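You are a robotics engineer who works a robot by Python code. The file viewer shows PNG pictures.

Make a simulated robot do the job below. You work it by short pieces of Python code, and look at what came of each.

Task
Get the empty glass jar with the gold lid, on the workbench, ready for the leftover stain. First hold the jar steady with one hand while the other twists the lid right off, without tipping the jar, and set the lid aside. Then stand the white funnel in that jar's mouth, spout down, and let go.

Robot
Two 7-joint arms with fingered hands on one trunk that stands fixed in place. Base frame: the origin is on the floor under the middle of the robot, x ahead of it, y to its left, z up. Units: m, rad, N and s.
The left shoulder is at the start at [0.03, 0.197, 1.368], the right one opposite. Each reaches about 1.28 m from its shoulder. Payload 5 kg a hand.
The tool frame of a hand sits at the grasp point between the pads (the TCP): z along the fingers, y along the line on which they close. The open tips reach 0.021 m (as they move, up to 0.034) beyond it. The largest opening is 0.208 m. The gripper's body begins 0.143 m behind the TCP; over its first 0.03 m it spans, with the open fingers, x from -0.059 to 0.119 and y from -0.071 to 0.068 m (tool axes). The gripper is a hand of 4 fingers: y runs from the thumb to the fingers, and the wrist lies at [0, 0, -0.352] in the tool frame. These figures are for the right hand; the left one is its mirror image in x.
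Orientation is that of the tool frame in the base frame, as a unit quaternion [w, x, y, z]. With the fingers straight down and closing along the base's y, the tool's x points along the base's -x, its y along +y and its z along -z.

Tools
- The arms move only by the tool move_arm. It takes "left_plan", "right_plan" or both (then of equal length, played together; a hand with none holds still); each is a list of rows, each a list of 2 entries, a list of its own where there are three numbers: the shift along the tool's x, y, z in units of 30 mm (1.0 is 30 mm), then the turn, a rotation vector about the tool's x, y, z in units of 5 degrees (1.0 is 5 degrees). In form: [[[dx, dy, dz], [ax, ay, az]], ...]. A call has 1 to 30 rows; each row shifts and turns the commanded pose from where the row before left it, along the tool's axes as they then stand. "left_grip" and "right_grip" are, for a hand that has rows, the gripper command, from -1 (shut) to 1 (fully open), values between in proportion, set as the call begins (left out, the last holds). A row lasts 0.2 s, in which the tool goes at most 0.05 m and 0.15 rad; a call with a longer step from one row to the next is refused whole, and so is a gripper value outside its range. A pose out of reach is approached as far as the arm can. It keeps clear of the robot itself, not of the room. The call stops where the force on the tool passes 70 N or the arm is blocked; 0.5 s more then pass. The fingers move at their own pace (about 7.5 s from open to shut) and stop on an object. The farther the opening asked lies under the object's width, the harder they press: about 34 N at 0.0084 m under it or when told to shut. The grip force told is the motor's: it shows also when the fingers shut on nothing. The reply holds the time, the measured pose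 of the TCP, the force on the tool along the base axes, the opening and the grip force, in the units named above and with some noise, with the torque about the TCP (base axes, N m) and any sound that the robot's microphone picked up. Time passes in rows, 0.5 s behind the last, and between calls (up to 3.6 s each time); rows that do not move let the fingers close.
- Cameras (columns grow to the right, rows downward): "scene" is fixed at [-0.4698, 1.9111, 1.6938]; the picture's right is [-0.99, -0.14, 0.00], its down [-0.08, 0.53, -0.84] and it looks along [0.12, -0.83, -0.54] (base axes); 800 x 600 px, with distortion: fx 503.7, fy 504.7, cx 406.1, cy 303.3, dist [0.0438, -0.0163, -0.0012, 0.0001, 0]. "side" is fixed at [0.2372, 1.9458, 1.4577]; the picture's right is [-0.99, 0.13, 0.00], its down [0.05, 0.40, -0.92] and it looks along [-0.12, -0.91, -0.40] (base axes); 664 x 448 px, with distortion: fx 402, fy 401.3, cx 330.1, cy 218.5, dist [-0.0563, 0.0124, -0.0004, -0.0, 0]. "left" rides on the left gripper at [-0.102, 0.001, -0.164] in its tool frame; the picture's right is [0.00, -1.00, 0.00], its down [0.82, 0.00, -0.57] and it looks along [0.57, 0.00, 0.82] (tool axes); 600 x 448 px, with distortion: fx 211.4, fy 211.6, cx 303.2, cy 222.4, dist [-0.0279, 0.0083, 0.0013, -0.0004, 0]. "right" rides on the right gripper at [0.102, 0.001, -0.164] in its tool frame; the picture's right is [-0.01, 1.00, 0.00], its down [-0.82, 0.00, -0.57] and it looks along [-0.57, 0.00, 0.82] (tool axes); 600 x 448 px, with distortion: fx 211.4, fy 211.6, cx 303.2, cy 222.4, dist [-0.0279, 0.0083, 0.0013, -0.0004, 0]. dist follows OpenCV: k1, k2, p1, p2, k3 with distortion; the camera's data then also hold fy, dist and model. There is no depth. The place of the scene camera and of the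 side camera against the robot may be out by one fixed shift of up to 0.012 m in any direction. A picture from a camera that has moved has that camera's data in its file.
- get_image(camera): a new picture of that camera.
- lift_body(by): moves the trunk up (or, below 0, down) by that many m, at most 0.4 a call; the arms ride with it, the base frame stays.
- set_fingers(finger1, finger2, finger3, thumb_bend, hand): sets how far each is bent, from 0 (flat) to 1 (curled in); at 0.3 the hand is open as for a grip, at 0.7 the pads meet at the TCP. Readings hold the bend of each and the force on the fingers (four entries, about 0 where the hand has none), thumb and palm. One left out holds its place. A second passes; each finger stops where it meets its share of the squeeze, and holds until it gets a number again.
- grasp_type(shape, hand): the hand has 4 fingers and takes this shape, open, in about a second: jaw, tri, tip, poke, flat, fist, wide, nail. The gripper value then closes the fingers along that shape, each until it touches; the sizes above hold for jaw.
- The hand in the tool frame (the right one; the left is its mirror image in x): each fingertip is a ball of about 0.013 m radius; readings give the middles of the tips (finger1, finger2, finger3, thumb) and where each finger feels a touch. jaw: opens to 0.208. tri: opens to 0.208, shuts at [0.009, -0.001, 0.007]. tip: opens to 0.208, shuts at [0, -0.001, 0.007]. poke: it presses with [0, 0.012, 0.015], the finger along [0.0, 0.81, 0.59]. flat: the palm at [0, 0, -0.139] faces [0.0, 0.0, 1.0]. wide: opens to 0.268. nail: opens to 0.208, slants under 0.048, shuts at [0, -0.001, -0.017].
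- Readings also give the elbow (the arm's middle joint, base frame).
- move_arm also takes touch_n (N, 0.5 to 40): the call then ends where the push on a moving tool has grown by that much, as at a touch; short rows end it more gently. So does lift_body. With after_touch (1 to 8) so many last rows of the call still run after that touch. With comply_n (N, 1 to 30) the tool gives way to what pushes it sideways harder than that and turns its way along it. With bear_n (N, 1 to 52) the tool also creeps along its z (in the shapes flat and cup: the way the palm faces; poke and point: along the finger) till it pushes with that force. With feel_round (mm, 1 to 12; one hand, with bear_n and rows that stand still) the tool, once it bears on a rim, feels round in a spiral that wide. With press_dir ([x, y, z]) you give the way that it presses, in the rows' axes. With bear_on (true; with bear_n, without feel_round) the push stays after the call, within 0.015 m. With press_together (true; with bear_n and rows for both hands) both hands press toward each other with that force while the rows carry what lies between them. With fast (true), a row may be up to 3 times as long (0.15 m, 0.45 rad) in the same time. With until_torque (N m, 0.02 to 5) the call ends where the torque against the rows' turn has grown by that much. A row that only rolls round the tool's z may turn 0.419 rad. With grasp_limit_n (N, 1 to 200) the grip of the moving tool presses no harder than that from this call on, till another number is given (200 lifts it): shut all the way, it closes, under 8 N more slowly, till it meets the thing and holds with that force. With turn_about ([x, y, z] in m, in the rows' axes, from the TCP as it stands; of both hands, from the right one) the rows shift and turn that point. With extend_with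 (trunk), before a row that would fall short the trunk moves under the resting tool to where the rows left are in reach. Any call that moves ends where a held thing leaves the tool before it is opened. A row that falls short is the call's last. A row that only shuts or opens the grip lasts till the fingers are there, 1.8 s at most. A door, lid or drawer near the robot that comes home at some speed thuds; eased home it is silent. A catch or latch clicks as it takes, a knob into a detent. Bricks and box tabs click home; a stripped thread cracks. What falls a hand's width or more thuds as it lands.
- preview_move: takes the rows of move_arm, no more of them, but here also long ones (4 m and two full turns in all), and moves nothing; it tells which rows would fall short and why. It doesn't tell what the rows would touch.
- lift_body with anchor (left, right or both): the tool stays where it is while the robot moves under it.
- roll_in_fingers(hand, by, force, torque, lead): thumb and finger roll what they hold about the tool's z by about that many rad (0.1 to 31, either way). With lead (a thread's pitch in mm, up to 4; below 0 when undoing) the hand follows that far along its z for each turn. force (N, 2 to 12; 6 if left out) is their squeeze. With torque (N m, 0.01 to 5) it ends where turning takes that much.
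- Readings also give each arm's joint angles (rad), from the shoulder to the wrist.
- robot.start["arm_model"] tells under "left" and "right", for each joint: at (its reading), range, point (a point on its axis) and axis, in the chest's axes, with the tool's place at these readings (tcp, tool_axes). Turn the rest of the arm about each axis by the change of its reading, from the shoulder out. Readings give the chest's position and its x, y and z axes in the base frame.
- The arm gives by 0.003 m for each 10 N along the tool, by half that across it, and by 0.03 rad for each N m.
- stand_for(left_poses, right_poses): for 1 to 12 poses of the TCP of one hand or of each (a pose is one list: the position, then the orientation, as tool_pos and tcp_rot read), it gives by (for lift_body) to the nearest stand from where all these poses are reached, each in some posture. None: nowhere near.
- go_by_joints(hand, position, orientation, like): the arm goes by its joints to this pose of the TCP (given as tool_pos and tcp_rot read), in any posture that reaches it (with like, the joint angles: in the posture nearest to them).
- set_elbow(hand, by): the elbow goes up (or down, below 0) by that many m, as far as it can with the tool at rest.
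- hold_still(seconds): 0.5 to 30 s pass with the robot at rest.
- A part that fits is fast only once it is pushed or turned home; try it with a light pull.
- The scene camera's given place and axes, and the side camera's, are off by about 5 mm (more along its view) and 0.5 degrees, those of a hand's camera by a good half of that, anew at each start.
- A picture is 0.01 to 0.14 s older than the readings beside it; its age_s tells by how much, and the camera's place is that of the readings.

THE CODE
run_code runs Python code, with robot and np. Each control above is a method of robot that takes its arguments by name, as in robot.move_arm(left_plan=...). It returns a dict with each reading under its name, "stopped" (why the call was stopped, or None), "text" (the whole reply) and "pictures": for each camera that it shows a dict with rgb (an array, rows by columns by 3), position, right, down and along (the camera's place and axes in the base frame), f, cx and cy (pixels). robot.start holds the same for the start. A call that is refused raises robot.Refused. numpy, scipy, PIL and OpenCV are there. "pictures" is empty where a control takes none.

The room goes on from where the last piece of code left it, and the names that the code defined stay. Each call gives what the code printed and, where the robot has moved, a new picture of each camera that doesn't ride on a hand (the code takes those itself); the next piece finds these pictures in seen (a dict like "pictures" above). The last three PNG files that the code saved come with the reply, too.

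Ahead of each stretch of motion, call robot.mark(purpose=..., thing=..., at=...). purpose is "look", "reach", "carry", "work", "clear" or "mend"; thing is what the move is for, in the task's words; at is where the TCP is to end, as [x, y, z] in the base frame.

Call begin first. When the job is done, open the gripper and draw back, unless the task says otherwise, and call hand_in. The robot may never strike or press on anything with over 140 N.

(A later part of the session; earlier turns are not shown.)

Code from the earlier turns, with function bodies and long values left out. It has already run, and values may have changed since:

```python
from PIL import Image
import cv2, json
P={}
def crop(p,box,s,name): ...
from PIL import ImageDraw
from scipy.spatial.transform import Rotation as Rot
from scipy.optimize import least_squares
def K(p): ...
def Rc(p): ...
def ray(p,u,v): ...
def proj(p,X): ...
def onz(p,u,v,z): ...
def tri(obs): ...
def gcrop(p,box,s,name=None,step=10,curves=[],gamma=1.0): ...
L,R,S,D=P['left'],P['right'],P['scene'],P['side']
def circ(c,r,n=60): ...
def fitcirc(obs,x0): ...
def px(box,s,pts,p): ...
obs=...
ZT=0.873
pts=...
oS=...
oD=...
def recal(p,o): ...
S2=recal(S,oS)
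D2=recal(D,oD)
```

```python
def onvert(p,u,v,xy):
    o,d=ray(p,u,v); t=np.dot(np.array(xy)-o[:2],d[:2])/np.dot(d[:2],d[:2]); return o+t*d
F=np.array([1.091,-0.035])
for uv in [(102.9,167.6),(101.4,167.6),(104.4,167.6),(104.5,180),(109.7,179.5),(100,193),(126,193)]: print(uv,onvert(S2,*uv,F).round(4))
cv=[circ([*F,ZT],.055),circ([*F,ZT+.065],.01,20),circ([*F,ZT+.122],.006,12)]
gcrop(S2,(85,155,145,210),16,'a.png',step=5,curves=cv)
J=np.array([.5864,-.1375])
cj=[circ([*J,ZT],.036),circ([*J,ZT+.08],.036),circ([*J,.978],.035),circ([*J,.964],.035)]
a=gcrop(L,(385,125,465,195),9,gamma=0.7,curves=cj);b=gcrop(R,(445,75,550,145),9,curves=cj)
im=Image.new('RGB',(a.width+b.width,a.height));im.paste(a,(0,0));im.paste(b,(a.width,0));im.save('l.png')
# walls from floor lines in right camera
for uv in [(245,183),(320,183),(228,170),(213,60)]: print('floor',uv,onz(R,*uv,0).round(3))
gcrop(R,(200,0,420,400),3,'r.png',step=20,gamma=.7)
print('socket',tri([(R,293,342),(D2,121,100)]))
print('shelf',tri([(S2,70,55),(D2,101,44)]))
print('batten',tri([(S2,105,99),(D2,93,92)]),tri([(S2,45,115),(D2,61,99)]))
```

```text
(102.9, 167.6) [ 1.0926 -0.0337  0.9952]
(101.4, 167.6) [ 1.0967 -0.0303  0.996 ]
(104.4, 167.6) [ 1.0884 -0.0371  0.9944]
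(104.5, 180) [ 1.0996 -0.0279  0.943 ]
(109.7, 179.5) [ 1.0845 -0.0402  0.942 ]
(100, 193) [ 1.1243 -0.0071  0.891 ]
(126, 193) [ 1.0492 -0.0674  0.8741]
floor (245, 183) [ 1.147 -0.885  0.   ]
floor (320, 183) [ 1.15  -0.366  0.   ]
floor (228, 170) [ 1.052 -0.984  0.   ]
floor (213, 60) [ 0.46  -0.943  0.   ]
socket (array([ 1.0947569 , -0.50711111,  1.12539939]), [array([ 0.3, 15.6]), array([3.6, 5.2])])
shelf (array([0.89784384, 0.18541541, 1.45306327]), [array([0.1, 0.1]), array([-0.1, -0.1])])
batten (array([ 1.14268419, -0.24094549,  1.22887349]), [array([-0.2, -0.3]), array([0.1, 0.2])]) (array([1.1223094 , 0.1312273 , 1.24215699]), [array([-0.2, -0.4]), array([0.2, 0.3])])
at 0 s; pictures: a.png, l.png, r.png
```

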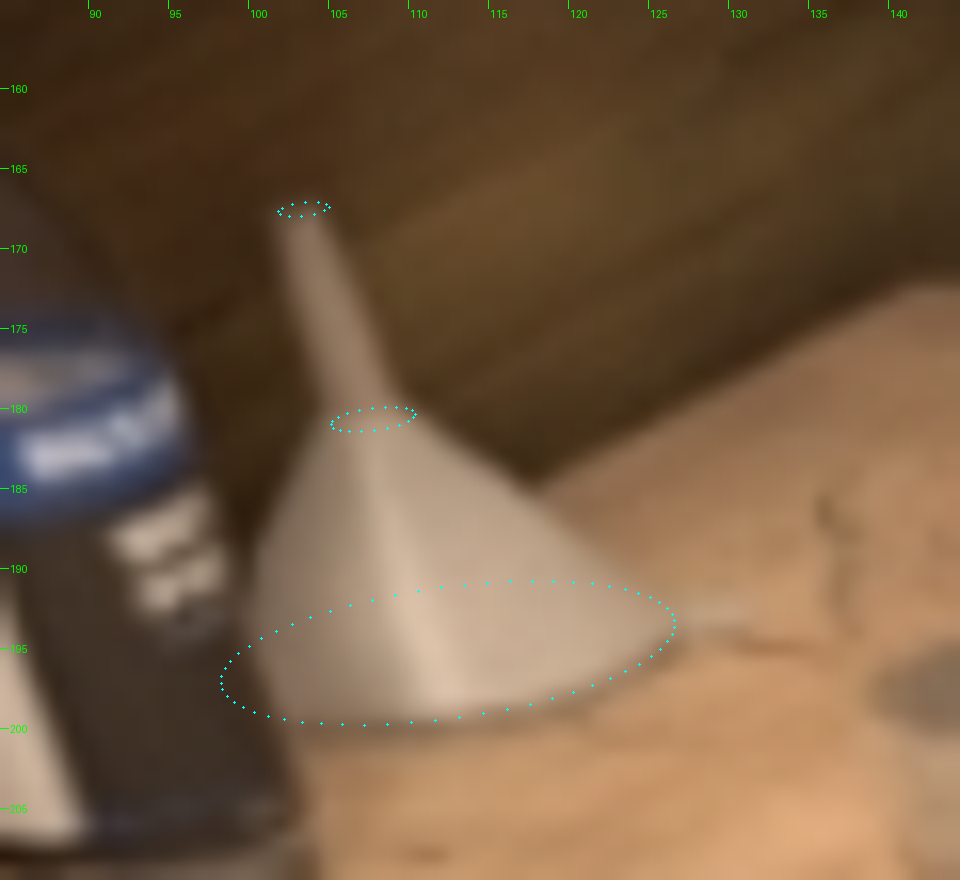

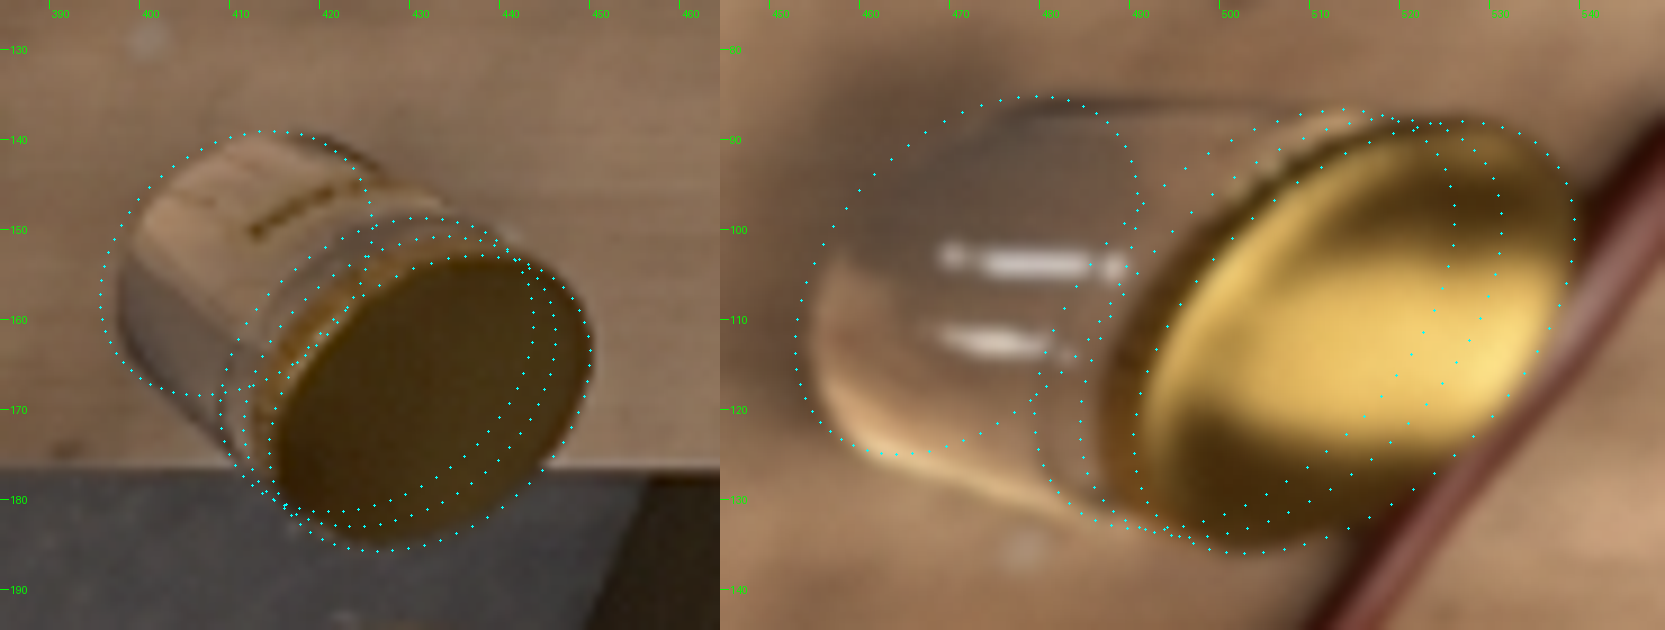

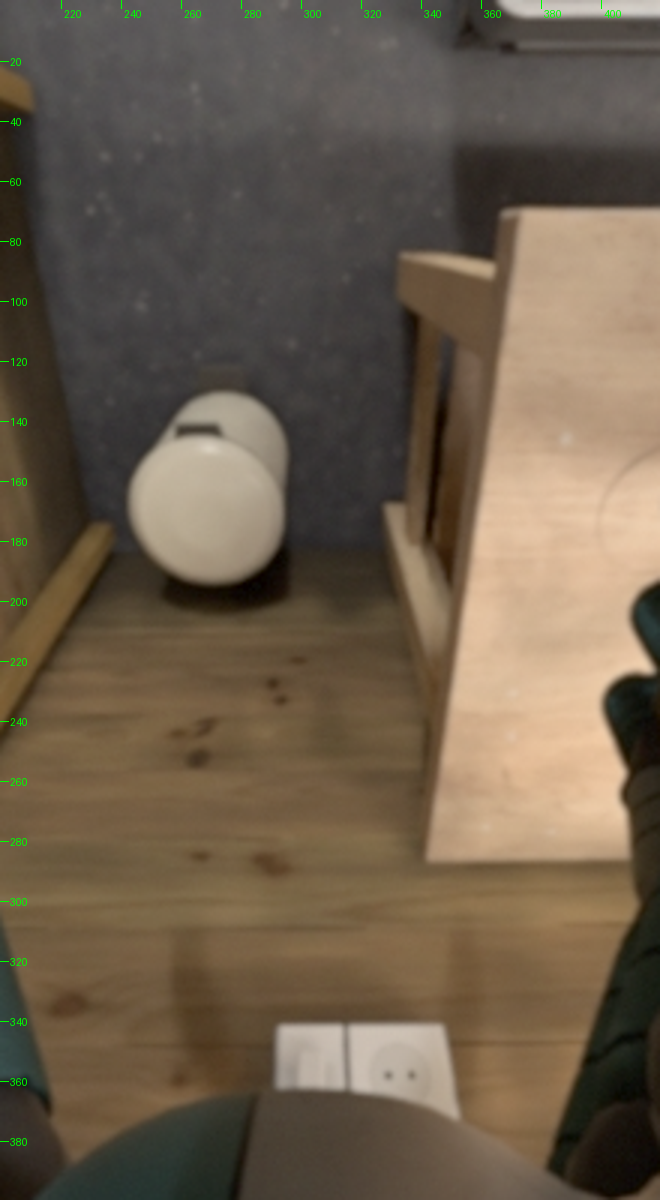

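```python
from scipy.spatial.transform import Slerp
from scipy.interpolate import CubicSpline, PchipInterpolator
np.set_printoptions(suppress=True,precision=4,linewidth=160)
def q2R(q): return Rot.from_quat([q[1],q[2],q[3],q[0]]).as_matrix()
def R2q(Rm): q=Rot.from_matrix(Rm).as_quat(); return [q[3],q[0],q[1],q[2]]
def rz(a): return Rot.from_euler('z',a,degrees=True).as_matrix()
def ry(a): return Rot.from_euler('y',a,degrees=True).as_matrix()
def rx(a): return Rot.from_euler('x',a,degrees=True).as_matrix()
def ori(yaw,pitch,roll=0):  # pitch: tool z below horizontal; roll 0 = tool x on the under side
    return rz(yaw)@ry(90+pitch)@rz(roll)
def pose(r,h): return np.array(r[h+'_tool_pos']),q2R(r[h+'_tcp_rot'])
last=robot.start
CMD={h:pose(last,h) for h in ['left','right']}
def rows_from(p0,poses):
    p,Rm=p0;rows=[]
    for q,Q in poses:
        rows.append([(Rm.T@(q-p)/0.03).tolist(),(Rot.from_matrix(Rm.T@Q).as_rotvec()/np.radians(5)).tolist()]);p,Rm=q,Q
    return rows
def steps(rows): return max(np.linalg.norm(r[0]) for r in rows)*.03,max(np.linalg.norm(r[1]) for r in rows)*np.radians(5)
def ease(n,a=0.15):
    t=(np.arange(n)+.5)/n; v=np.minimum(1,np.minimum(t,1-t)/a); return np.cumsum(v)/v.sum()
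def path(keys,n,a=0.15):  # keys: (t,x,y,z,yaw,pitch,roll)
    k=np.array(keys,float); f=PchipInterpolator(k[:,0],k[:,1:]) 
    return [(v[:3],ori(*v[3:])) for v in f(ease(n,a))]
AM=robot.start['arm_model']
def fk(h,q,r=None):
    r=r or last; m=AM[h]; T=np.eye(4); ptsj=[]
    for i in range(7):
        pt=np.array(m['point'][i]); ptsj.append(T[:3,:3]@pt+T[:3,3])
        Rm=Rot.from_rotvec(np.array(m['axis'][i])*(q[i]-m['at'][i])).as_matrix()
        A=np.eye(4);A[:3,:3]=Rm;A[:3,3]=pt-Rm@pt;T=T@A
    C=np.array(r['chest axes']).T;c=np.array(r['chest position'])
    return C@(T[:3,:3]@m['tcp']+T[:3,3])+c,C@T[:3,:3]@np.array(m['tool_axes']).T,np.array(ptsj)@C.T+c
def track(h,poses,q=None):
    q=np.array(last[h+'_joint angles'] if q is None else q);out=[]
    for p,Rm in poses:
        def f(x):
            a,b,_=fk(h,x);return np.r_[(a-p)*3,Rot.from_matrix(b@Rm.T).as_rotvec(),0.01*(x-q)]
        q=least_squares(f,q).x;out.append(q)
    return np.array(out)
def handpts(h,w=0.208,shape='jaw'):
    o=[]
    for x in np.linspace(-.063,.063,5):
        for y in np.linspace(-.074,.074,5):
            for z in (-.221,-.18,-.139): o.append([x,y,z,0])
    for x in (.07,.1,.125):
        for y in (-.035,0,.035):
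            for z in (-.2,-.17,-.143): o.append([x,y,z,0])
    for z in np.linspace(-.4,-.24,5): o.append([0,0,z,.06])
    yt=w/2+.013; zt=.021-(yt-.065)**2/.22
    for x,s,used in [(.037,1,shape!='tip'),(0,1,True),(-.037,1,shape=='jaw'),(0,-1,True)]:
        tip=np.array([x,s*yt,zt]) if used else np.array([x,.164,-.025]); b=np.array([x,s*.055,-.139])
        for t in np.linspace(0,1,8): o.append([*(b+(tip-b)*t+[0,s*.02*np.sin(np.pi*t),0]),.019-.006*t])
    o=np.array(o)
    if h=='left': o[:,0]*=-1
    return o
def dbox(X,lo,hi):
    d=np.maximum(np.array(lo)-X,X-np.array(hi));return np.linalg.norm(np.maximum(d,0),axis=1)+np.minimum(d.max(1),0)
def dcyl(X,c,r,z1):
    d=np.c_[np.linalg.norm(X[:,:2]-c,axis=1)-r,X[:,2]-z1];return np.linalg.norm(np.maximum(d,0),axis=1)+np.minimum(d.max(1),0)
OBS={'bench':lambda X:dbox(X,[.527,-.352,0],[1.16,1.5,ZT]),'wall':lambda X:1.152-X[:,0],'jar':lambda X:dcyl(X,J,.036,.979),
'jar2':lambda X:dcyl(X,[.845,.077],.04,.98),'bottle':lambda X:dcyl(X,[1.045,.14],.045,1.12),'batten':lambda X:dbox(X,[1.12,-.26,1.17],[1.16,.15,1.25]),'shelf':lambda X:dbox(X,[.89,.17,1.42],[1.16,1.5,1.7])}
def clear(h,poses,w=.208,shape='jaw'):
    hp=handpts(h,w,shape);res={}
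    for k,f in OBS.items():
        d=[(f(hp[:,:3]@Rm.T+p)-hp[:,3]).min() for p,Rm in poses];res[k]=(round(min(d),3),int(np.argmin(d)))
    return res
RH=ori(45,15); gp=np.array([*J,ZT+.048])-RH[:,2]*.02; pre=gp-RH[:,2]*.075
print(gp,pre)
pr=path([(0,*CMD['right'][0],0,90,0),(.55,.53,-.33,1.04,28,45,0),(1,*pre,45,15,0)],30)
pl=path([(0,*CMD['left'][0],0,90,0),(1,*J,1.10,0,90,228)],30,a=.1)
rr=rows_from(CMD['right'],pr);rl=rows_from(CMD['left'],pl);print(steps(rr),steps(rl))
print(clear('right',pr,.208,'tip'),clear('right',[(gp,RH)],.11,'tip'))
print(track('right',pr+[(gp,RH)])[[9,19,29,30]]);print(track('left',pl+[(np.array([*J,.991]),ori(0,90,228))])[[9,19,29,30]])
print(robot.preview_move(left_plan=rl,right_plan=rr)['text'])
```

```text
[ 0.5727 -0.1512  0.9262] [ 0.5215 -0.2024  0.9456]
(np.float64(0.0194448600813301), np.float64(0.07092533027727148)) (np.float64(0.01095526381300884), np.float64(0.14738335905729946))
{'bench': (np.float64(0.057), 29), 'wall': (np.float64(0.45), 0), 'jar': (np.float64(0.082), 21), 'jar2': (np.float64(0.374), 29), 'bottle': (np.float64(0.538), 0), 'batten': (np.float64(0.435), 0), 'shelf': (np.float64(0.557), 0)} {'bench': (np.float64(0.03), 0), 'wall': (np.float64(0.504), 0), 'jar': (np.float64(0.019), 0), 'jar2': (np.float64(0.283), 0), 'bottle': (np.float64(0.465), 0), 'batten': (np.float64(0.532), 0), 'shelf': (np.float64(0.65), 0)}
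[[ 0.8119  0.2147  0.333   2.2965 -0.2076  0.1656 -2.2432]
 [ 1.6842  0.901   0.9313  2.4497 -0.695  -0.1709 -2.6663]
 [ 1.9528  1.6422  1.043   2.2321 -0.9176  0.3118 -3.0331]
 [ 1.7553  1.6425  0.9636  2.1823 -0.9339  0.1316 -2.9864]]
[[-0.1504  0.5508  0.2346  1.8128 -0.544   0.9947  1.0256]
 [-0.0646  0.7326  0.5223  1.8066 -0.7794  1.0284 -0.1211]
 [-0.043   0.9373  0.7149  1.7569 -0.9871  1.1154 -1.1335]
 [-0.0451  1.0668  0.6148  1.772  -1.1189  0.9858 -1.0619]]
every row is in reach
left fingertips at the last pose, as now bent (base frame): [[0.475, -0.187, 1.094], [0.5, -0.215, 1.094], [0.525, -0.242, 1.095], [0.676, -0.055, 1.096]]
right fingertips at the last pose, as now bent (base frame): [[0.438, -0.12, 0.909], [0.445, -0.113, 0.945], [0.452, -0.106, 0.98], [0.609, -0.281, 0.945]]
at 0 s; pictures: scene, side
```

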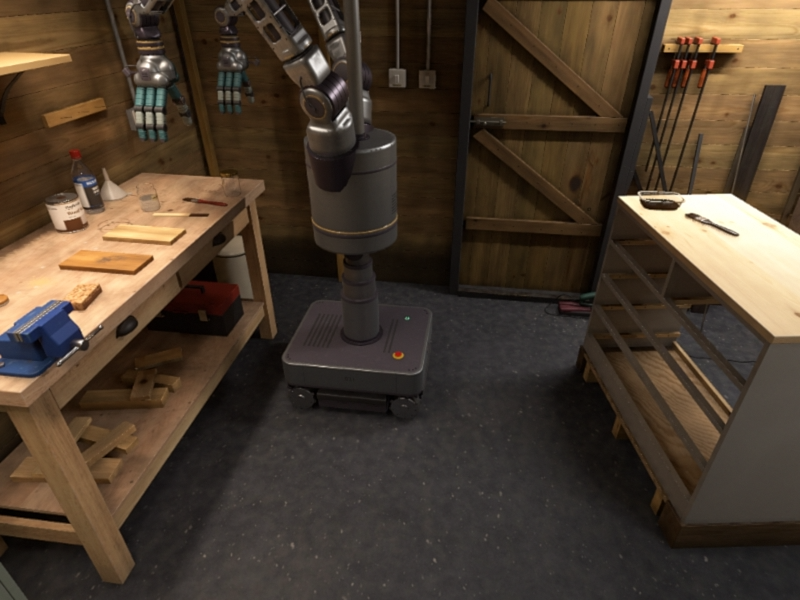

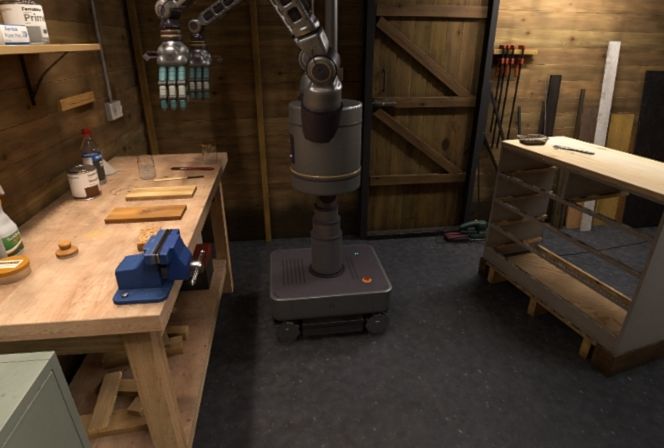

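```python
rng=np.random.default_rng(0)
def sols(h,p,Rm,n=30):
    lo,hi=np.array(AM[h]['range']).T;out=[]
    for i in range(n):
        q0=lo+(hi-lo)*rng.uniform(.1,.9,7)
        def f(x):
            a,b,_=fk(h,x);return np.r_[(a-p)*3,Rot.from_matrix(b@Rm.T).as_rotvec()]
        s=least_squares(f,q0,bounds=(lo,hi),max_nfev=40)
        if s.cost<1e-6: out.append(np.r_[s.x,fk(h,s.x)[2][3]])
    out=np.array(out);return out[np.argsort(out[:,8])].round(2) if len(out) else out
for roll in (0,180):
    print(roll);print(sols('right',gp,ori(45,15,roll)))
print(fk('right',track('right',pr+[(gp,RH)])[-1])[2])
print(fk('left',track('left',pl)[-1])[2])
```

```text
0
[[ 1.46  1.33  0.67  2.18  1.43  0.37  1.12  0.11 -0.66  1.29]
 [ 1.44  1.31  0.65  2.18 -1.69 -0.4  -2.03  0.12 -0.66  1.29]
 [ 1.34  1.25  0.55  2.18 -1.62 -0.52 -2.05  0.16 -0.66  1.33]
 [ 1.63  1.48  0.84  2.18 -2.15 -0.14 -1.69  0.03 -0.65  1.22]
 [ 1.64  1.49  0.85  2.18 -2.22 -0.13 -1.62  0.03 -0.65  1.21]
 [ 1.65  1.51  0.86  2.18 -2.32 -0.12 -1.53  0.02 -0.65  1.21]
 [ 1.65  1.51  0.86  2.18  0.79  0.11  1.64  0.02 -0.65  1.2 ]
 [ 1.68  1.55  0.89  2.18 -2.83 -0.08 -1.04  0.01 -0.64  1.19]
 [ 1.69  1.55  0.89  2.18 -2.86 -0.08 -1.01  0.01 -0.64  1.19]
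 [ 1.2   1.18  0.41  2.18 -1.54 -0.68 -2.06  0.21 -0.64  1.36]
 [ 1.76  1.64  0.96  2.18 -0.94  0.13 -2.98 -0.02 -0.62  1.15]
 [ 1.76  1.65  0.97  2.18 -0.99  0.14 -2.93 -0.03 -0.62  1.15]
 [ 1.07  1.13  0.28  2.18  1.65  0.82  1.1   0.26 -0.62  1.39]
 [ 1.77  1.66  0.98  2.18 -1.04  0.15 -2.89 -0.03 -0.62  1.14]
 [ 1.78  1.68  0.99  2.18  2.03 -0.17  0.32 -0.03 -0.61  1.14]
 [ 1.78  1.68  0.99  2.18 -1.12  0.17 -2.82 -0.03 -0.61  1.14]
 [ 1.82  1.73  1.02  2.18 -1.27  0.24 -2.7  -0.05 -0.6   1.12]
 [ 0.63  1.11 -0.15  2.18 -1.34 -1.24 -1.97  0.39 -0.51  1.44]
 [ 0.6   1.11 -0.18  2.18 -1.33 -1.26 -1.96  0.39 -0.5   1.44]
 [ 0.05  1.37 -0.73  2.18 -1.05 -1.85 -1.74  0.5  -0.27  1.41]
 [ 0.04  1.39 -0.75  2.18 -1.04 -1.87 -1.72  0.5  -0.26  1.4 ]]
180
[[ 1.47  1.33  0.68  2.18  1.42  0.37 -2.02  0.11 -0.66  1.28]
 [ 1.46  1.33  0.67  2.18  1.43  0.37 -2.02  0.11 -0.66  1.29]
 [-1.65 -1.35 -2.44  2.18 -1.74 -0.34  1.14  0.1  -0.66  1.28]
 [ 1.51  1.36  0.72  2.18 -1.77 -0.31  1.15  0.09 -0.66  1.27]
 [ 1.52  1.37  0.73  2.18 -1.79 -0.3   1.16  0.08 -0.66  1.26]
 [-1.56 -1.43 -2.35  2.18 -1.92 -0.21  1.26  0.06 -0.66  1.24]
 [ 1.58  1.43  0.79  2.18  1.21  0.21 -1.87  0.05 -0.66  1.24]
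 [-1.54 -1.45 -2.33  2.18  1.15  0.18 -1.82  0.05 -0.66  1.23]
 [ 1.32  1.23  0.53  2.18  1.54  0.55 -2.06  0.17 -0.66  1.33]
 [ 1.3   1.22  0.51  2.18  1.55  0.57 -2.06  0.17 -0.65  1.34]
 [ 1.63  1.48  0.84  2.18 -2.16 -0.14  1.46  0.03 -0.65  1.22]
 [ 1.69  1.56  0.9   2.18  0.08  0.08 -0.82  0.   -0.64  1.18]
 [ 1.7   1.57  0.91  2.18 -0.04  0.08 -0.7   0.   -0.64  1.18]
 [ 1.71  1.58  0.92  2.18 -0.18  0.08 -0.56 -0.   -0.64  1.18]
 [ 1.71  1.58  0.92  2.18  2.84 -0.08  2.7  -0.   -0.64  1.17]
 [ 1.13  1.15  0.34  2.18  1.63  0.76 -2.05  0.24 -0.63  1.38]
 [ 1.05  1.13  0.26  2.18 -1.48 -0.84  1.1   0.26 -0.62  1.39]
 [ 0.78  1.1  -0.01  2.18 -1.39 -1.1   1.14  0.35 -0.55  1.43]
 [ 0.67  1.1  -0.11  2.18 -1.36 -1.2   1.16  0.38 -0.52  1.44]
 [ 0.57  1.12 -0.22  2.18 -1.32 -1.3   1.19  0.4  -0.49  1.44]
 [ 0.03  1.39 -0.75  2.18 -1.03 -1.87  1.42  0.51 -0.26  1.4 ]
 [-0.06  1.48 -0.84  2.18  2.19  1.98 -1.64  0.51 -0.21  1.38]
 [-0.06  1.48 -0.84  2.18 -0.94 -1.99  1.5   0.51 -0.21  1.38]
 [-0.06  1.49 -0.84  2.18 -0.94 -1.99  1.51  0.51 -0.2   1.38]]
[[ 0.0299 -0.1364  1.2008]
 [ 0.0299 -0.1975  1.368 ]
 [ 0.0036 -0.3262  1.3101]
 [-0.0227 -0.6224  1.1503]
 [ 0.1002 -0.5686  1.0885]
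 [ 0.3322 -0.3916  1.0173]
 [ 0.38   -0.3438  0.9992]]
[[ 0.03    0.1353  1.2008]
 [ 0.0301  0.1963  1.368 ]
 [ 0.1456  0.2207  1.4495]
 [ 0.4333  0.2414  1.625 ]
 [ 0.5078  0.1205  1.5842]
 [ 0.5864 -0.1374  1.4522]
 [ 0.5864 -0.1375  1.3822]]
at 0 s; pictures: none, as the robot has not moved
```

```python
def G(w): return float(np.clip(2*w/0.208-1,-1,1))
def show(r,hs=('left','right')):
    print('t',r['clock'],'stopped:',r['stopped'])
    for h in hs:
        for k in r:
            if k.startswith(h): print(' ',k,r[k])
    for k in r:
        if not k.startswith(('left','right')) and k not in('text','pictures','clock','stopped','chest axes'): print(' ',k,r[k])
def go(left=None,right=None,**kw):
    global last
    a={}
    if left: a['left_plan']=rows_from(CMD['left'],left)
    if right: a['right_plan']=rows_from(CMD['right'],right)
    r=robot.move_arm(**a,**kw);last=r
    for h,pp in (('left',left),('right',right)):
        if pp:
            m=pose(r,h);print(h,'err',m[0]-pp[-1][0],Rot.from_matrix(m[1]@pp[-1][1].T).as_rotvec())
            CMD[h]=m if r['stopped'] else pp[-1]
    return r
def pic(c): return robot.get_image(camera=c)['pictures'][c]
robot.mark(purpose='reach',thing='glass jar with the gold lid',at=gp.tolist())
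r=robot.grasp_type(shape='tip',hand='right');print(r['right_fingertips'])
r=go(pl,pr,left_grip=G(.105),right_grip=G(.11));show(r)
L1,R1=pic('left'),pic('right')
cj=[circ([*J,ZT],.036),circ([*J,.978],.034),circ([*J,.967],.034)]
gcrop(L1,(0,0,600,448),2,'l.png',step=50,curves=cj,gamma=.8);gcrop(R1,(0,0,600,448),2,'r.png',step=50,curves=cj+cv,gamma=.8)
```

```text
[[0.0371, 0.1605, -0.0172], [-0.0006, 0.1166, 0.0088], [-0.037, 0.1616, -0.0167], [0.0002, -0.12, 0.0054]]
left err [0.0003 0.0014 0.0047] [-0.0026 -0.001   0.0062]
right err [-0.0014  0.0008  0.0006] [ 0.0007 -0.0006 -0.0037]
t 8.4 stopped: None
  left_tool_pos [0.5867, -0.1361, 1.1047]
  left_tcp_rot [0.001, 0.915, -0.404, 0.001]
  left_ft_force [0.4, 0.9, 0.2]
  left_ft_torque [0.04, -0.02, 0.03]
  left_width 0.1039
  left_finger_force 0.1
  left_shape jaw
  left_bend [0.5, 0.5, 0.5, 0.5]
  left_finger forces [0.1, 0.1, 0.1, 0.1, 0.1, 0.0]
  left_fingertips [[-0.0369, 0.0649, 0.0078], [-0.0002, 0.0643, 0.0074], [0.0366, 0.0651, 0.0078], [-0.0001, -0.0678, 0.0059]]
  left_joint angles [-0.044, 0.916, 0.712, 1.772, -0.974, 1.108, -1.131]
  left_elbow [0.4285, 0.245, 1.6327]
  left joints allow a turn about the tool's z of [1.92, -5.76]
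  right_tool_pos [0.5201, -0.2016, 0.9462]
  right_tcp_rot [0.563, -0.302, 0.733, 0.232]
  right_ft_force [0.2, 0.2, -0.4]
  right_ft_torque [0.04, 0.0, 0.0]
  right_width 0.1107
  right_finger_force 0.2
  right_shape tip
  right_bend [0.0, 0.49, 0.01, 0.49]
  right_finger forces [0.0, 0.1, 0.0, 0.0, 0.1, 0.1]
  right_fingertips [[0.0375, 0.1618, -0.0185], [0.0004, 0.0679, 0.0076], [-0.037, 0.1616, -0.0167], [0.0, -0.0711, 0.0064]]
  right_joint angles [2.0, 1.705, 1.082, 2.248, -1.091, 0.374, -2.889]
  right_elbow [-0.1305, -0.5833, 1.1357]
  right joints allow a turn about the tool's z of [6.283, -0.349]
  trunk travel left (down, up) [-0.22, 0.27]
  chest position [0.0028, -0.0023, 1.3666]
at 8 s; pictures: scene, side, l.png, r.png
```

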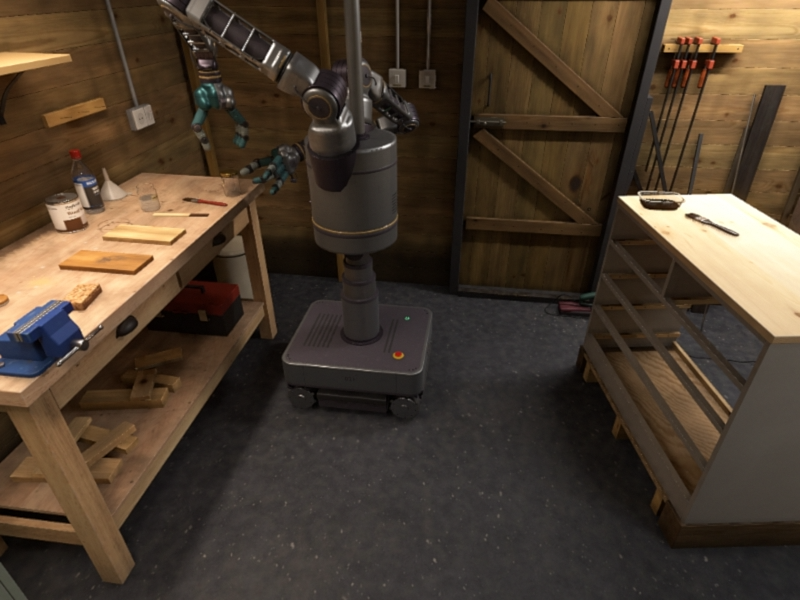

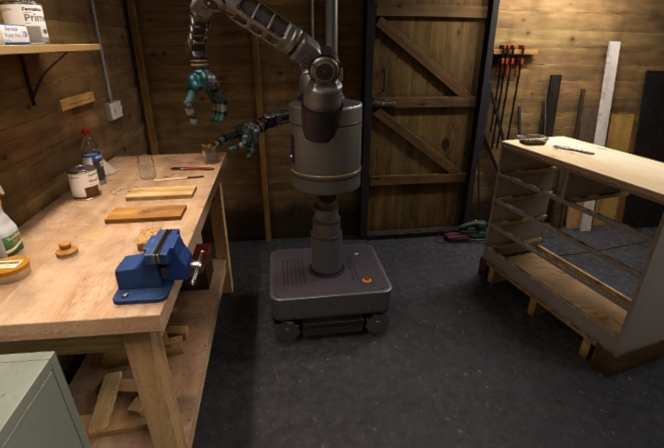

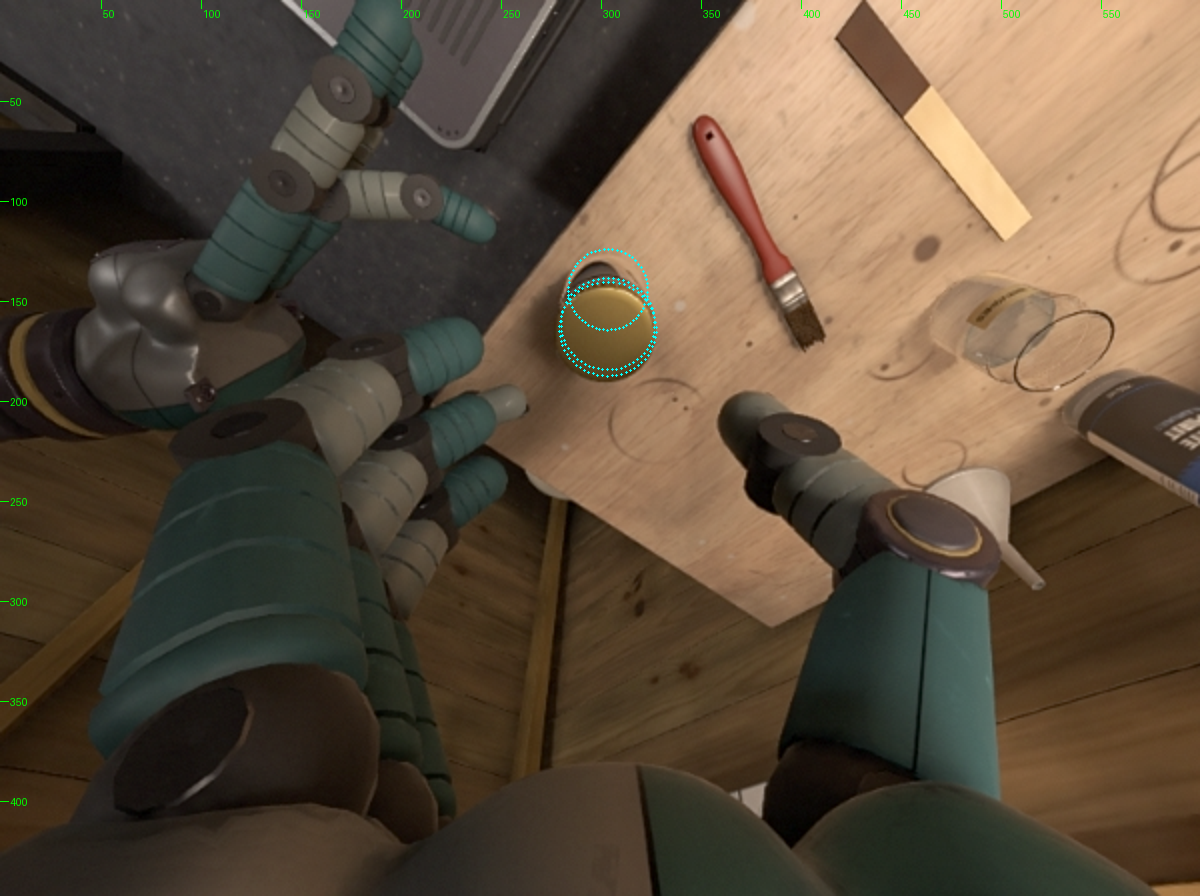

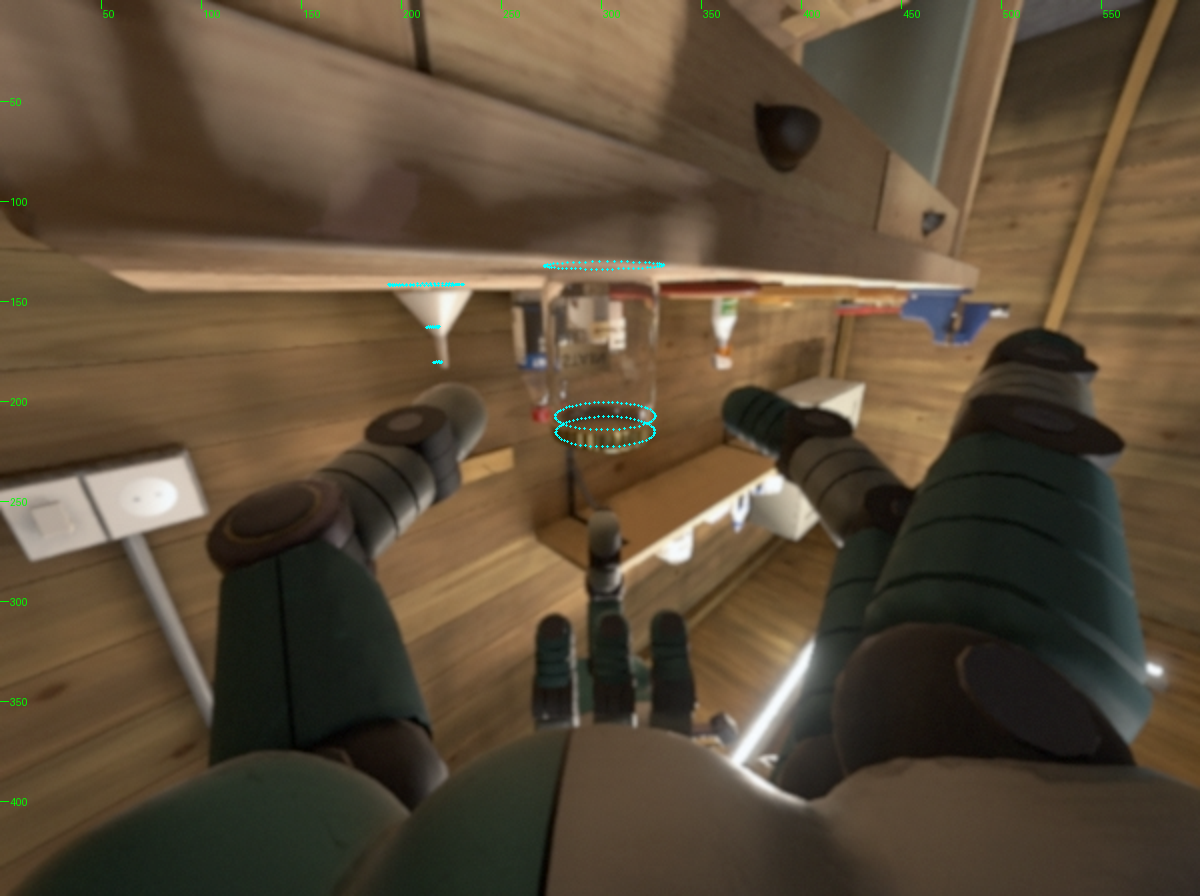

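```python
rl_=robot.get_image(camera='left');rr_=robot.get_image(camera='right');print(rl_.keys())
L1b,R1b=rl_['pictures']['left'],rr_['pictures']['right']
for a in (L1,L1b,R1,R1b): print(a['position'],a['along'],a['right'])
L1,R1=L1b,R1b
gcrop(R1,(180,115,400,240),6,'r.png',gamma=.7)
gcrop(L1,(210,50,430,220),6,'l.png',gamma=.8)
gcrop(L1,(370,90,570,325),5,'a.png',gamma=.8)
```

```text
dict_keys(['stopped', 'text', 'taken', 'pictures'])
[ 0.5159 -0.0603  1.2672] [ 0.3862 -0.4232 -0.8196] [ 0.7363  0.6766 -0.0024]
[ 0.5159 -0.0603  1.2672] [ 0.3862 -0.4232 -0.8196] [ 0.7363  0.6766 -0.0024]
[ 0.3876 -0.332   0.889 ] [0.6693 0.6606 0.3399] [-0.704   0.7102  0.0057]
[ 0.3876 -0.332   0.889 ] [0.6693 0.6606 0.3399] [-0.704   0.7102  0.0057]
at 8 s; pictures: r.png, l.png, a.png
```

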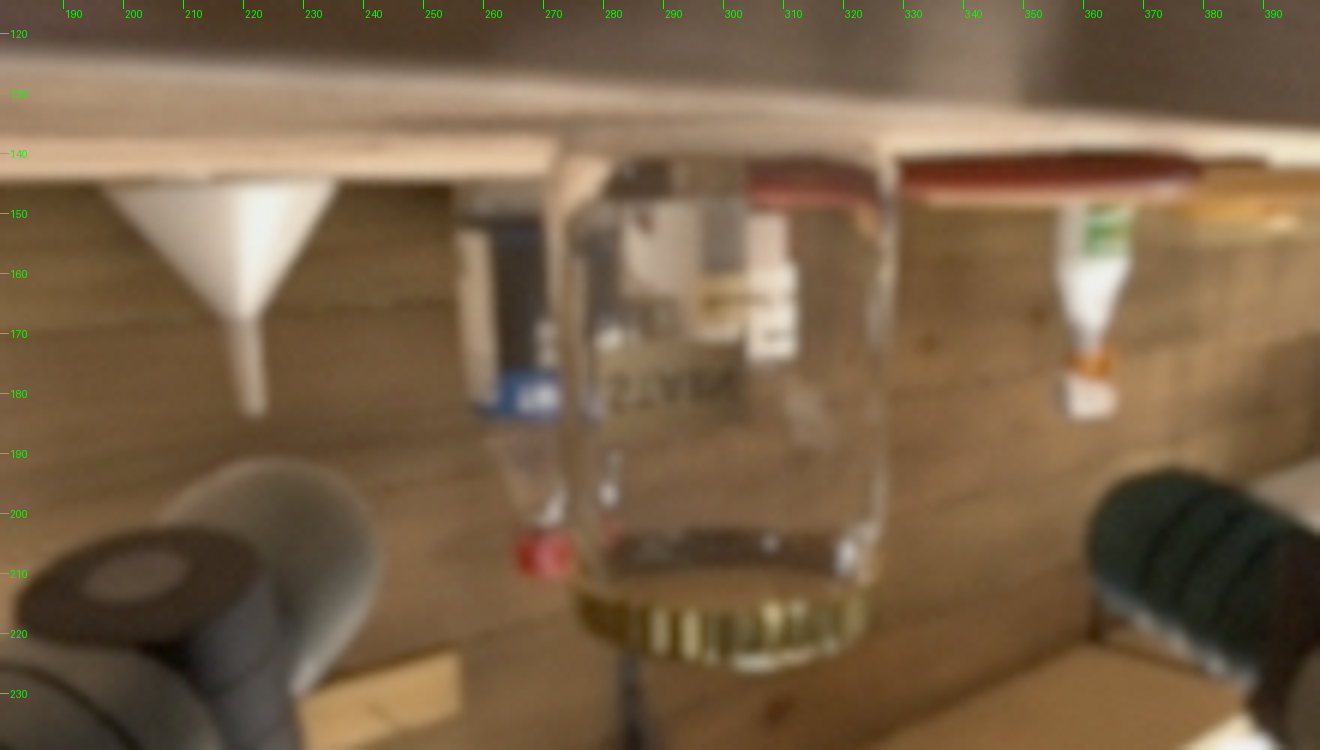

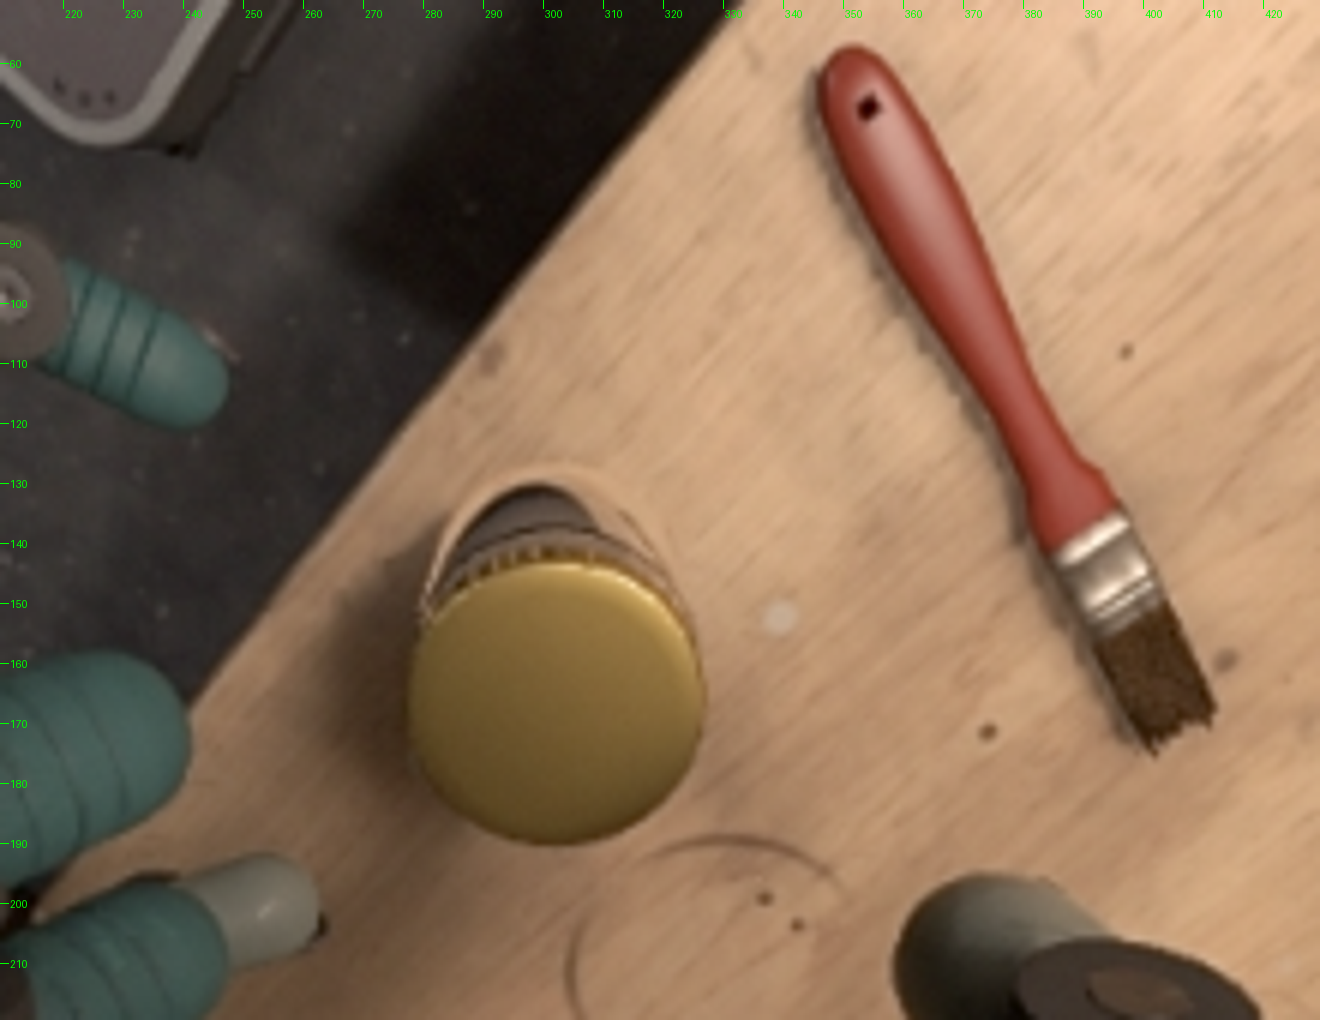

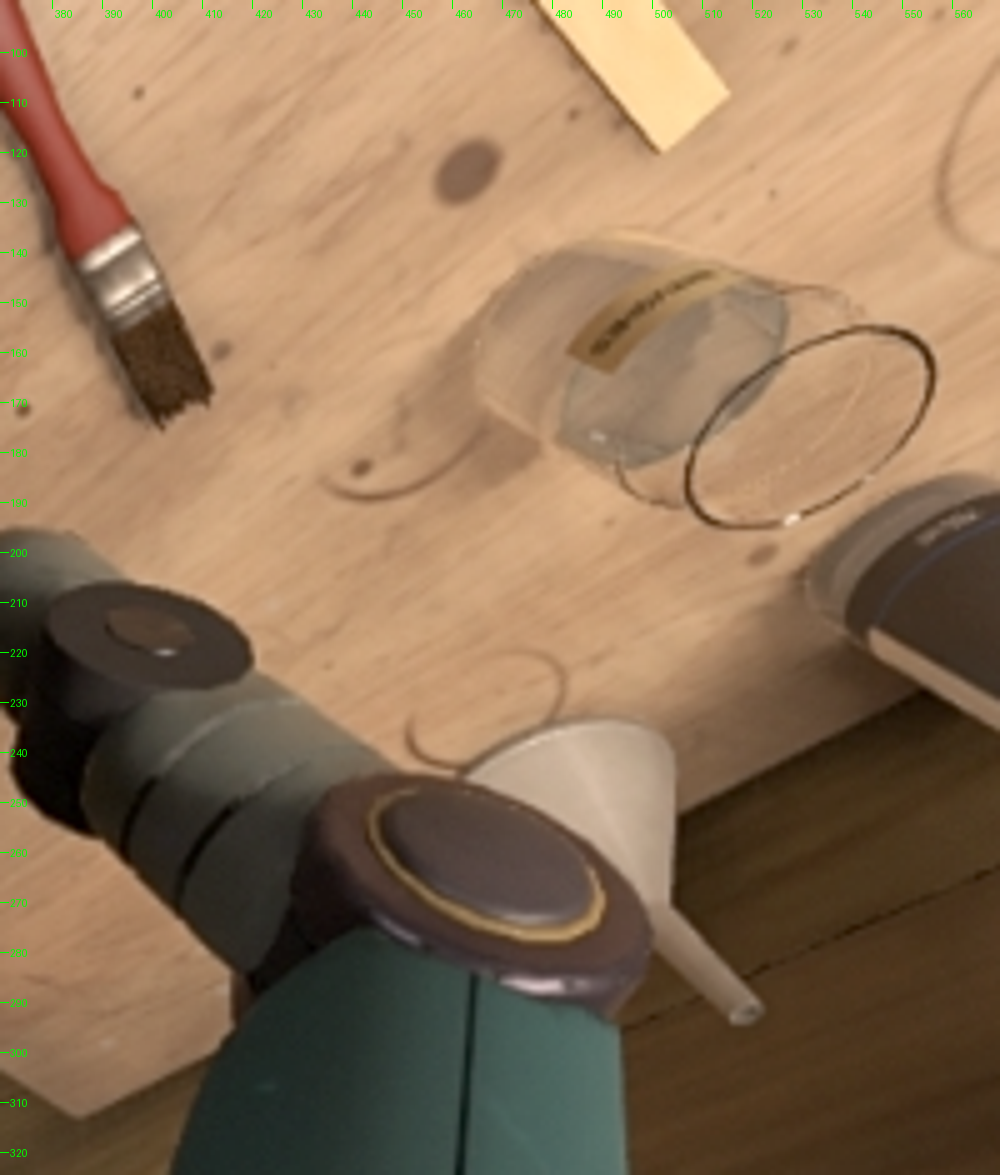

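```python
cams={'L':(L,'l'),'R':(R,'r'),'L1':(L1,'l'),'R1':(R1,'r')}
feat={'knot':({'L':(392,174.5),'R':(502.3,73.2),'L1':(291.3,109.3)},1),
'spot':({'L':(401,128.5),'R':(478.2,135.8),'L1':(339.4,152.5)},1),
'spot2':({'L':(326.5,63.2),'R':(525.6,185.5),'L1':(463,123.8)},1),
'spot3':({'L':(488.6,119.5),'R':(387.7,146.5),'L1':(282.7,223.6)},1),
'dot':({'L':(401,89.5),'L1':(374.2,171.5)},1),
'corner':({'L':(484,177),'R':(373.5,69.3)},1),
'back':({'R':(342.2,286.5),'L1':(385.5,312.8),'R1':(72,144)},1),
'hole':({'L':(354.3,164.5),'R':(553.7,92.7),'L1':(354.2,67.3)},0),
'ftip':({'L1':(518.7,292.2),'R1':(221.7,183.3)},0)}
def pp(box,s,pts): return [(box[0]+x/s-.5,box[1]+y/s-.5) for x,y in pts]
lidtop={'L':pp((380,120),9,[(600,322),(638,395),(600,495),(520,565),(425,592)]),
'R':pp((440,60),9,[(780,250),(870,282),(908,360),(870,485),(770,600),(680,662),(570,688)]),
'L1':pp((210,50),6,[(408,700),(440,795),(555,845),(665,800),(707,700),(555,561)]),
'R1':[(301,224.8),(285,222),(317,222.5)]}
lidbot={'R1':[(301,215.6),(288,214.3),(314,214.6),(301,208.4)]}
def tipw(r,h,i): p,Rm=pose(r,h);return p+Rm@np.array(r[h+'_fingertips'][i])
r1=last
known=[('L1',tipw(r1,'right',1),(240,113)),('L1',tipw(r1,'left',0),(226,173)),('R1',tipw(r1,'right',1),(374.5,206))]
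def adj(p,x):
    q=dict(p);C=Rc(p).T;C2=C@Rot.from_rotvec(x[:3]).as_matrix()
    q['right'],q['down'],q['along']=C2.T;q['position']=p['position']+C@x[3:6];return q
def dcurve(q,c,uv):
    a=proj(q,c);b=np.roll(a,-1,0);o=[]
    for u in np.array(uv):
        i=np.argmin(np.linalg.norm((a+b)/2-u,axis=1));t=b[i]-a[i];t/=np.linalg.norm(t);o.append(t[0]*(u-a[i])[1]-t[1]*(u-a[i])[0])
    return o
names=list(feat)
x0=np.r_[np.zeros(12),np.zeros(6*len(cams)),ZT,*J,.977,.967,.034,np.concatenate([tri([(cams[c][0],*uv) for c,uv in feat[k][0].items()])[0] for k in names])]
n0=12+6*len(cams)
def getc(x): return {k:adj(adj(p,x[:6] if m=='l' else x[6:12]),x[12+6*i:18+6*i]) for i,(k,(p,m)) in enumerate(cams.items())}
def f(x):
    C=getc(x);res=list(x[:12]/np.tile([.006]*3+[.003]*3,2))+list(x[12:n0]/np.tile([.0015]*3+[.0005]*3,len(cams)))
    zt,jx,jy,z1,z0,rad=x[n0:n0+6]
    for i,k in enumerate(names):
        X=x[n0+6+3*i:n0+9+3*i]
        for c,uv in feat[k][0].items(): res+=list((proj(C[c],X)[0]-uv)/.5)
        if feat[k][1]: res.append((X[2]-zt)/.0003)
    for c,uv in lidtop.items(): res+=list(np.array(dcurve(C[c],circ([jx,jy,z1],rad,200),uv))/.6)
    for c,uv in lidbot.items(): res+=list(np.array(dcurve(C[c],circ([jx,jy,z0],rad,200),uv))/.6)
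    for c,X,uv in known: res+=list((proj(C[c],X)[0]-uv)/1.2)
    return np.array(res)
s=least_squares(f,x0,loss='soft_l1',x_scale=.001);print(s.cost,np.abs(s.fun).max());x=s.x
print(x[:6],x[6:12]);print(x[n0:n0+6]);print(np.sqrt(np.diag(np.linalg.inv(s.jac.T@s.jac)))[n0:n0+6])
for i,k in enumerate(names): print(k,x[n0+6+3*i:n0+9+3*i])
print(s.fun[-6:])
MNT={'left':x[:6].copy(),'right':x[6:12].copy()};C=getc(x)
Jn=x[n0+1:n0+3]
cj=[circ([*Jn,x[n0]],.035),circ([*Jn,x[n0]+.04],.035),circ([*Jn,x[n0]+.078],.035),circ([*Jn,x[n0+3]],x[n0+5]),circ([*Jn,x[n0+4]],x[n0+5])]
Ft=x[-3:]
cv=[circ([*Ft[:2],x[n0]],.055),circ([*Ft[:2],x[n0]+.067],.009,20),circ(Ft,.006,12)]
gcrop(C['R1'],(180,115,400,340),5,'r.png',gamma=.7,curves=cj+cv+[np.array([tipw(r1,h,i) for h in('left','right') for i in range(4)])])
gcrop(C['L1'],(210,90,570,325),4,'l.png',gamma=.8,curves=cj+cv+[np.array([tipw(r1,h,i) for h in('left','right') for i in range(4)])])
```

```text
20.77459813236538 11.351760513690893
[-0.0045  0.001   0.0044  0.0011 -0.0021 -0.0007] [ 0.0004  0.0022  0.0035 -0.001   0.0006  0.002 ]
[ 0.8766  0.5876 -0.1388  0.9803  0.9685  0.0348]
[0.0017 0.0007 0.0008 0.0013 0.0012 0.0004]
knot [ 0.5329 -0.1054  0.8765]
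spot [ 0.6448 -0.0998  0.8765]
spot2 [0.7644 0.0784 0.8765]
spot3 [ 0.6678 -0.2936  0.8766]
dot [ 0.7214 -0.0793  0.8766]
corner [ 0.5283 -0.3503  0.8766]
back [ 1.1447 -0.3482  0.8765]
hole [ 0.5638 -0.0003  0.8895]
ftip [ 1.0814 -0.0266  1.0042]
[-1.4721 -1.1923  0.4954  0.5124  0.617   0.0951]
at 8 s; pictures: r.png, l.png
```

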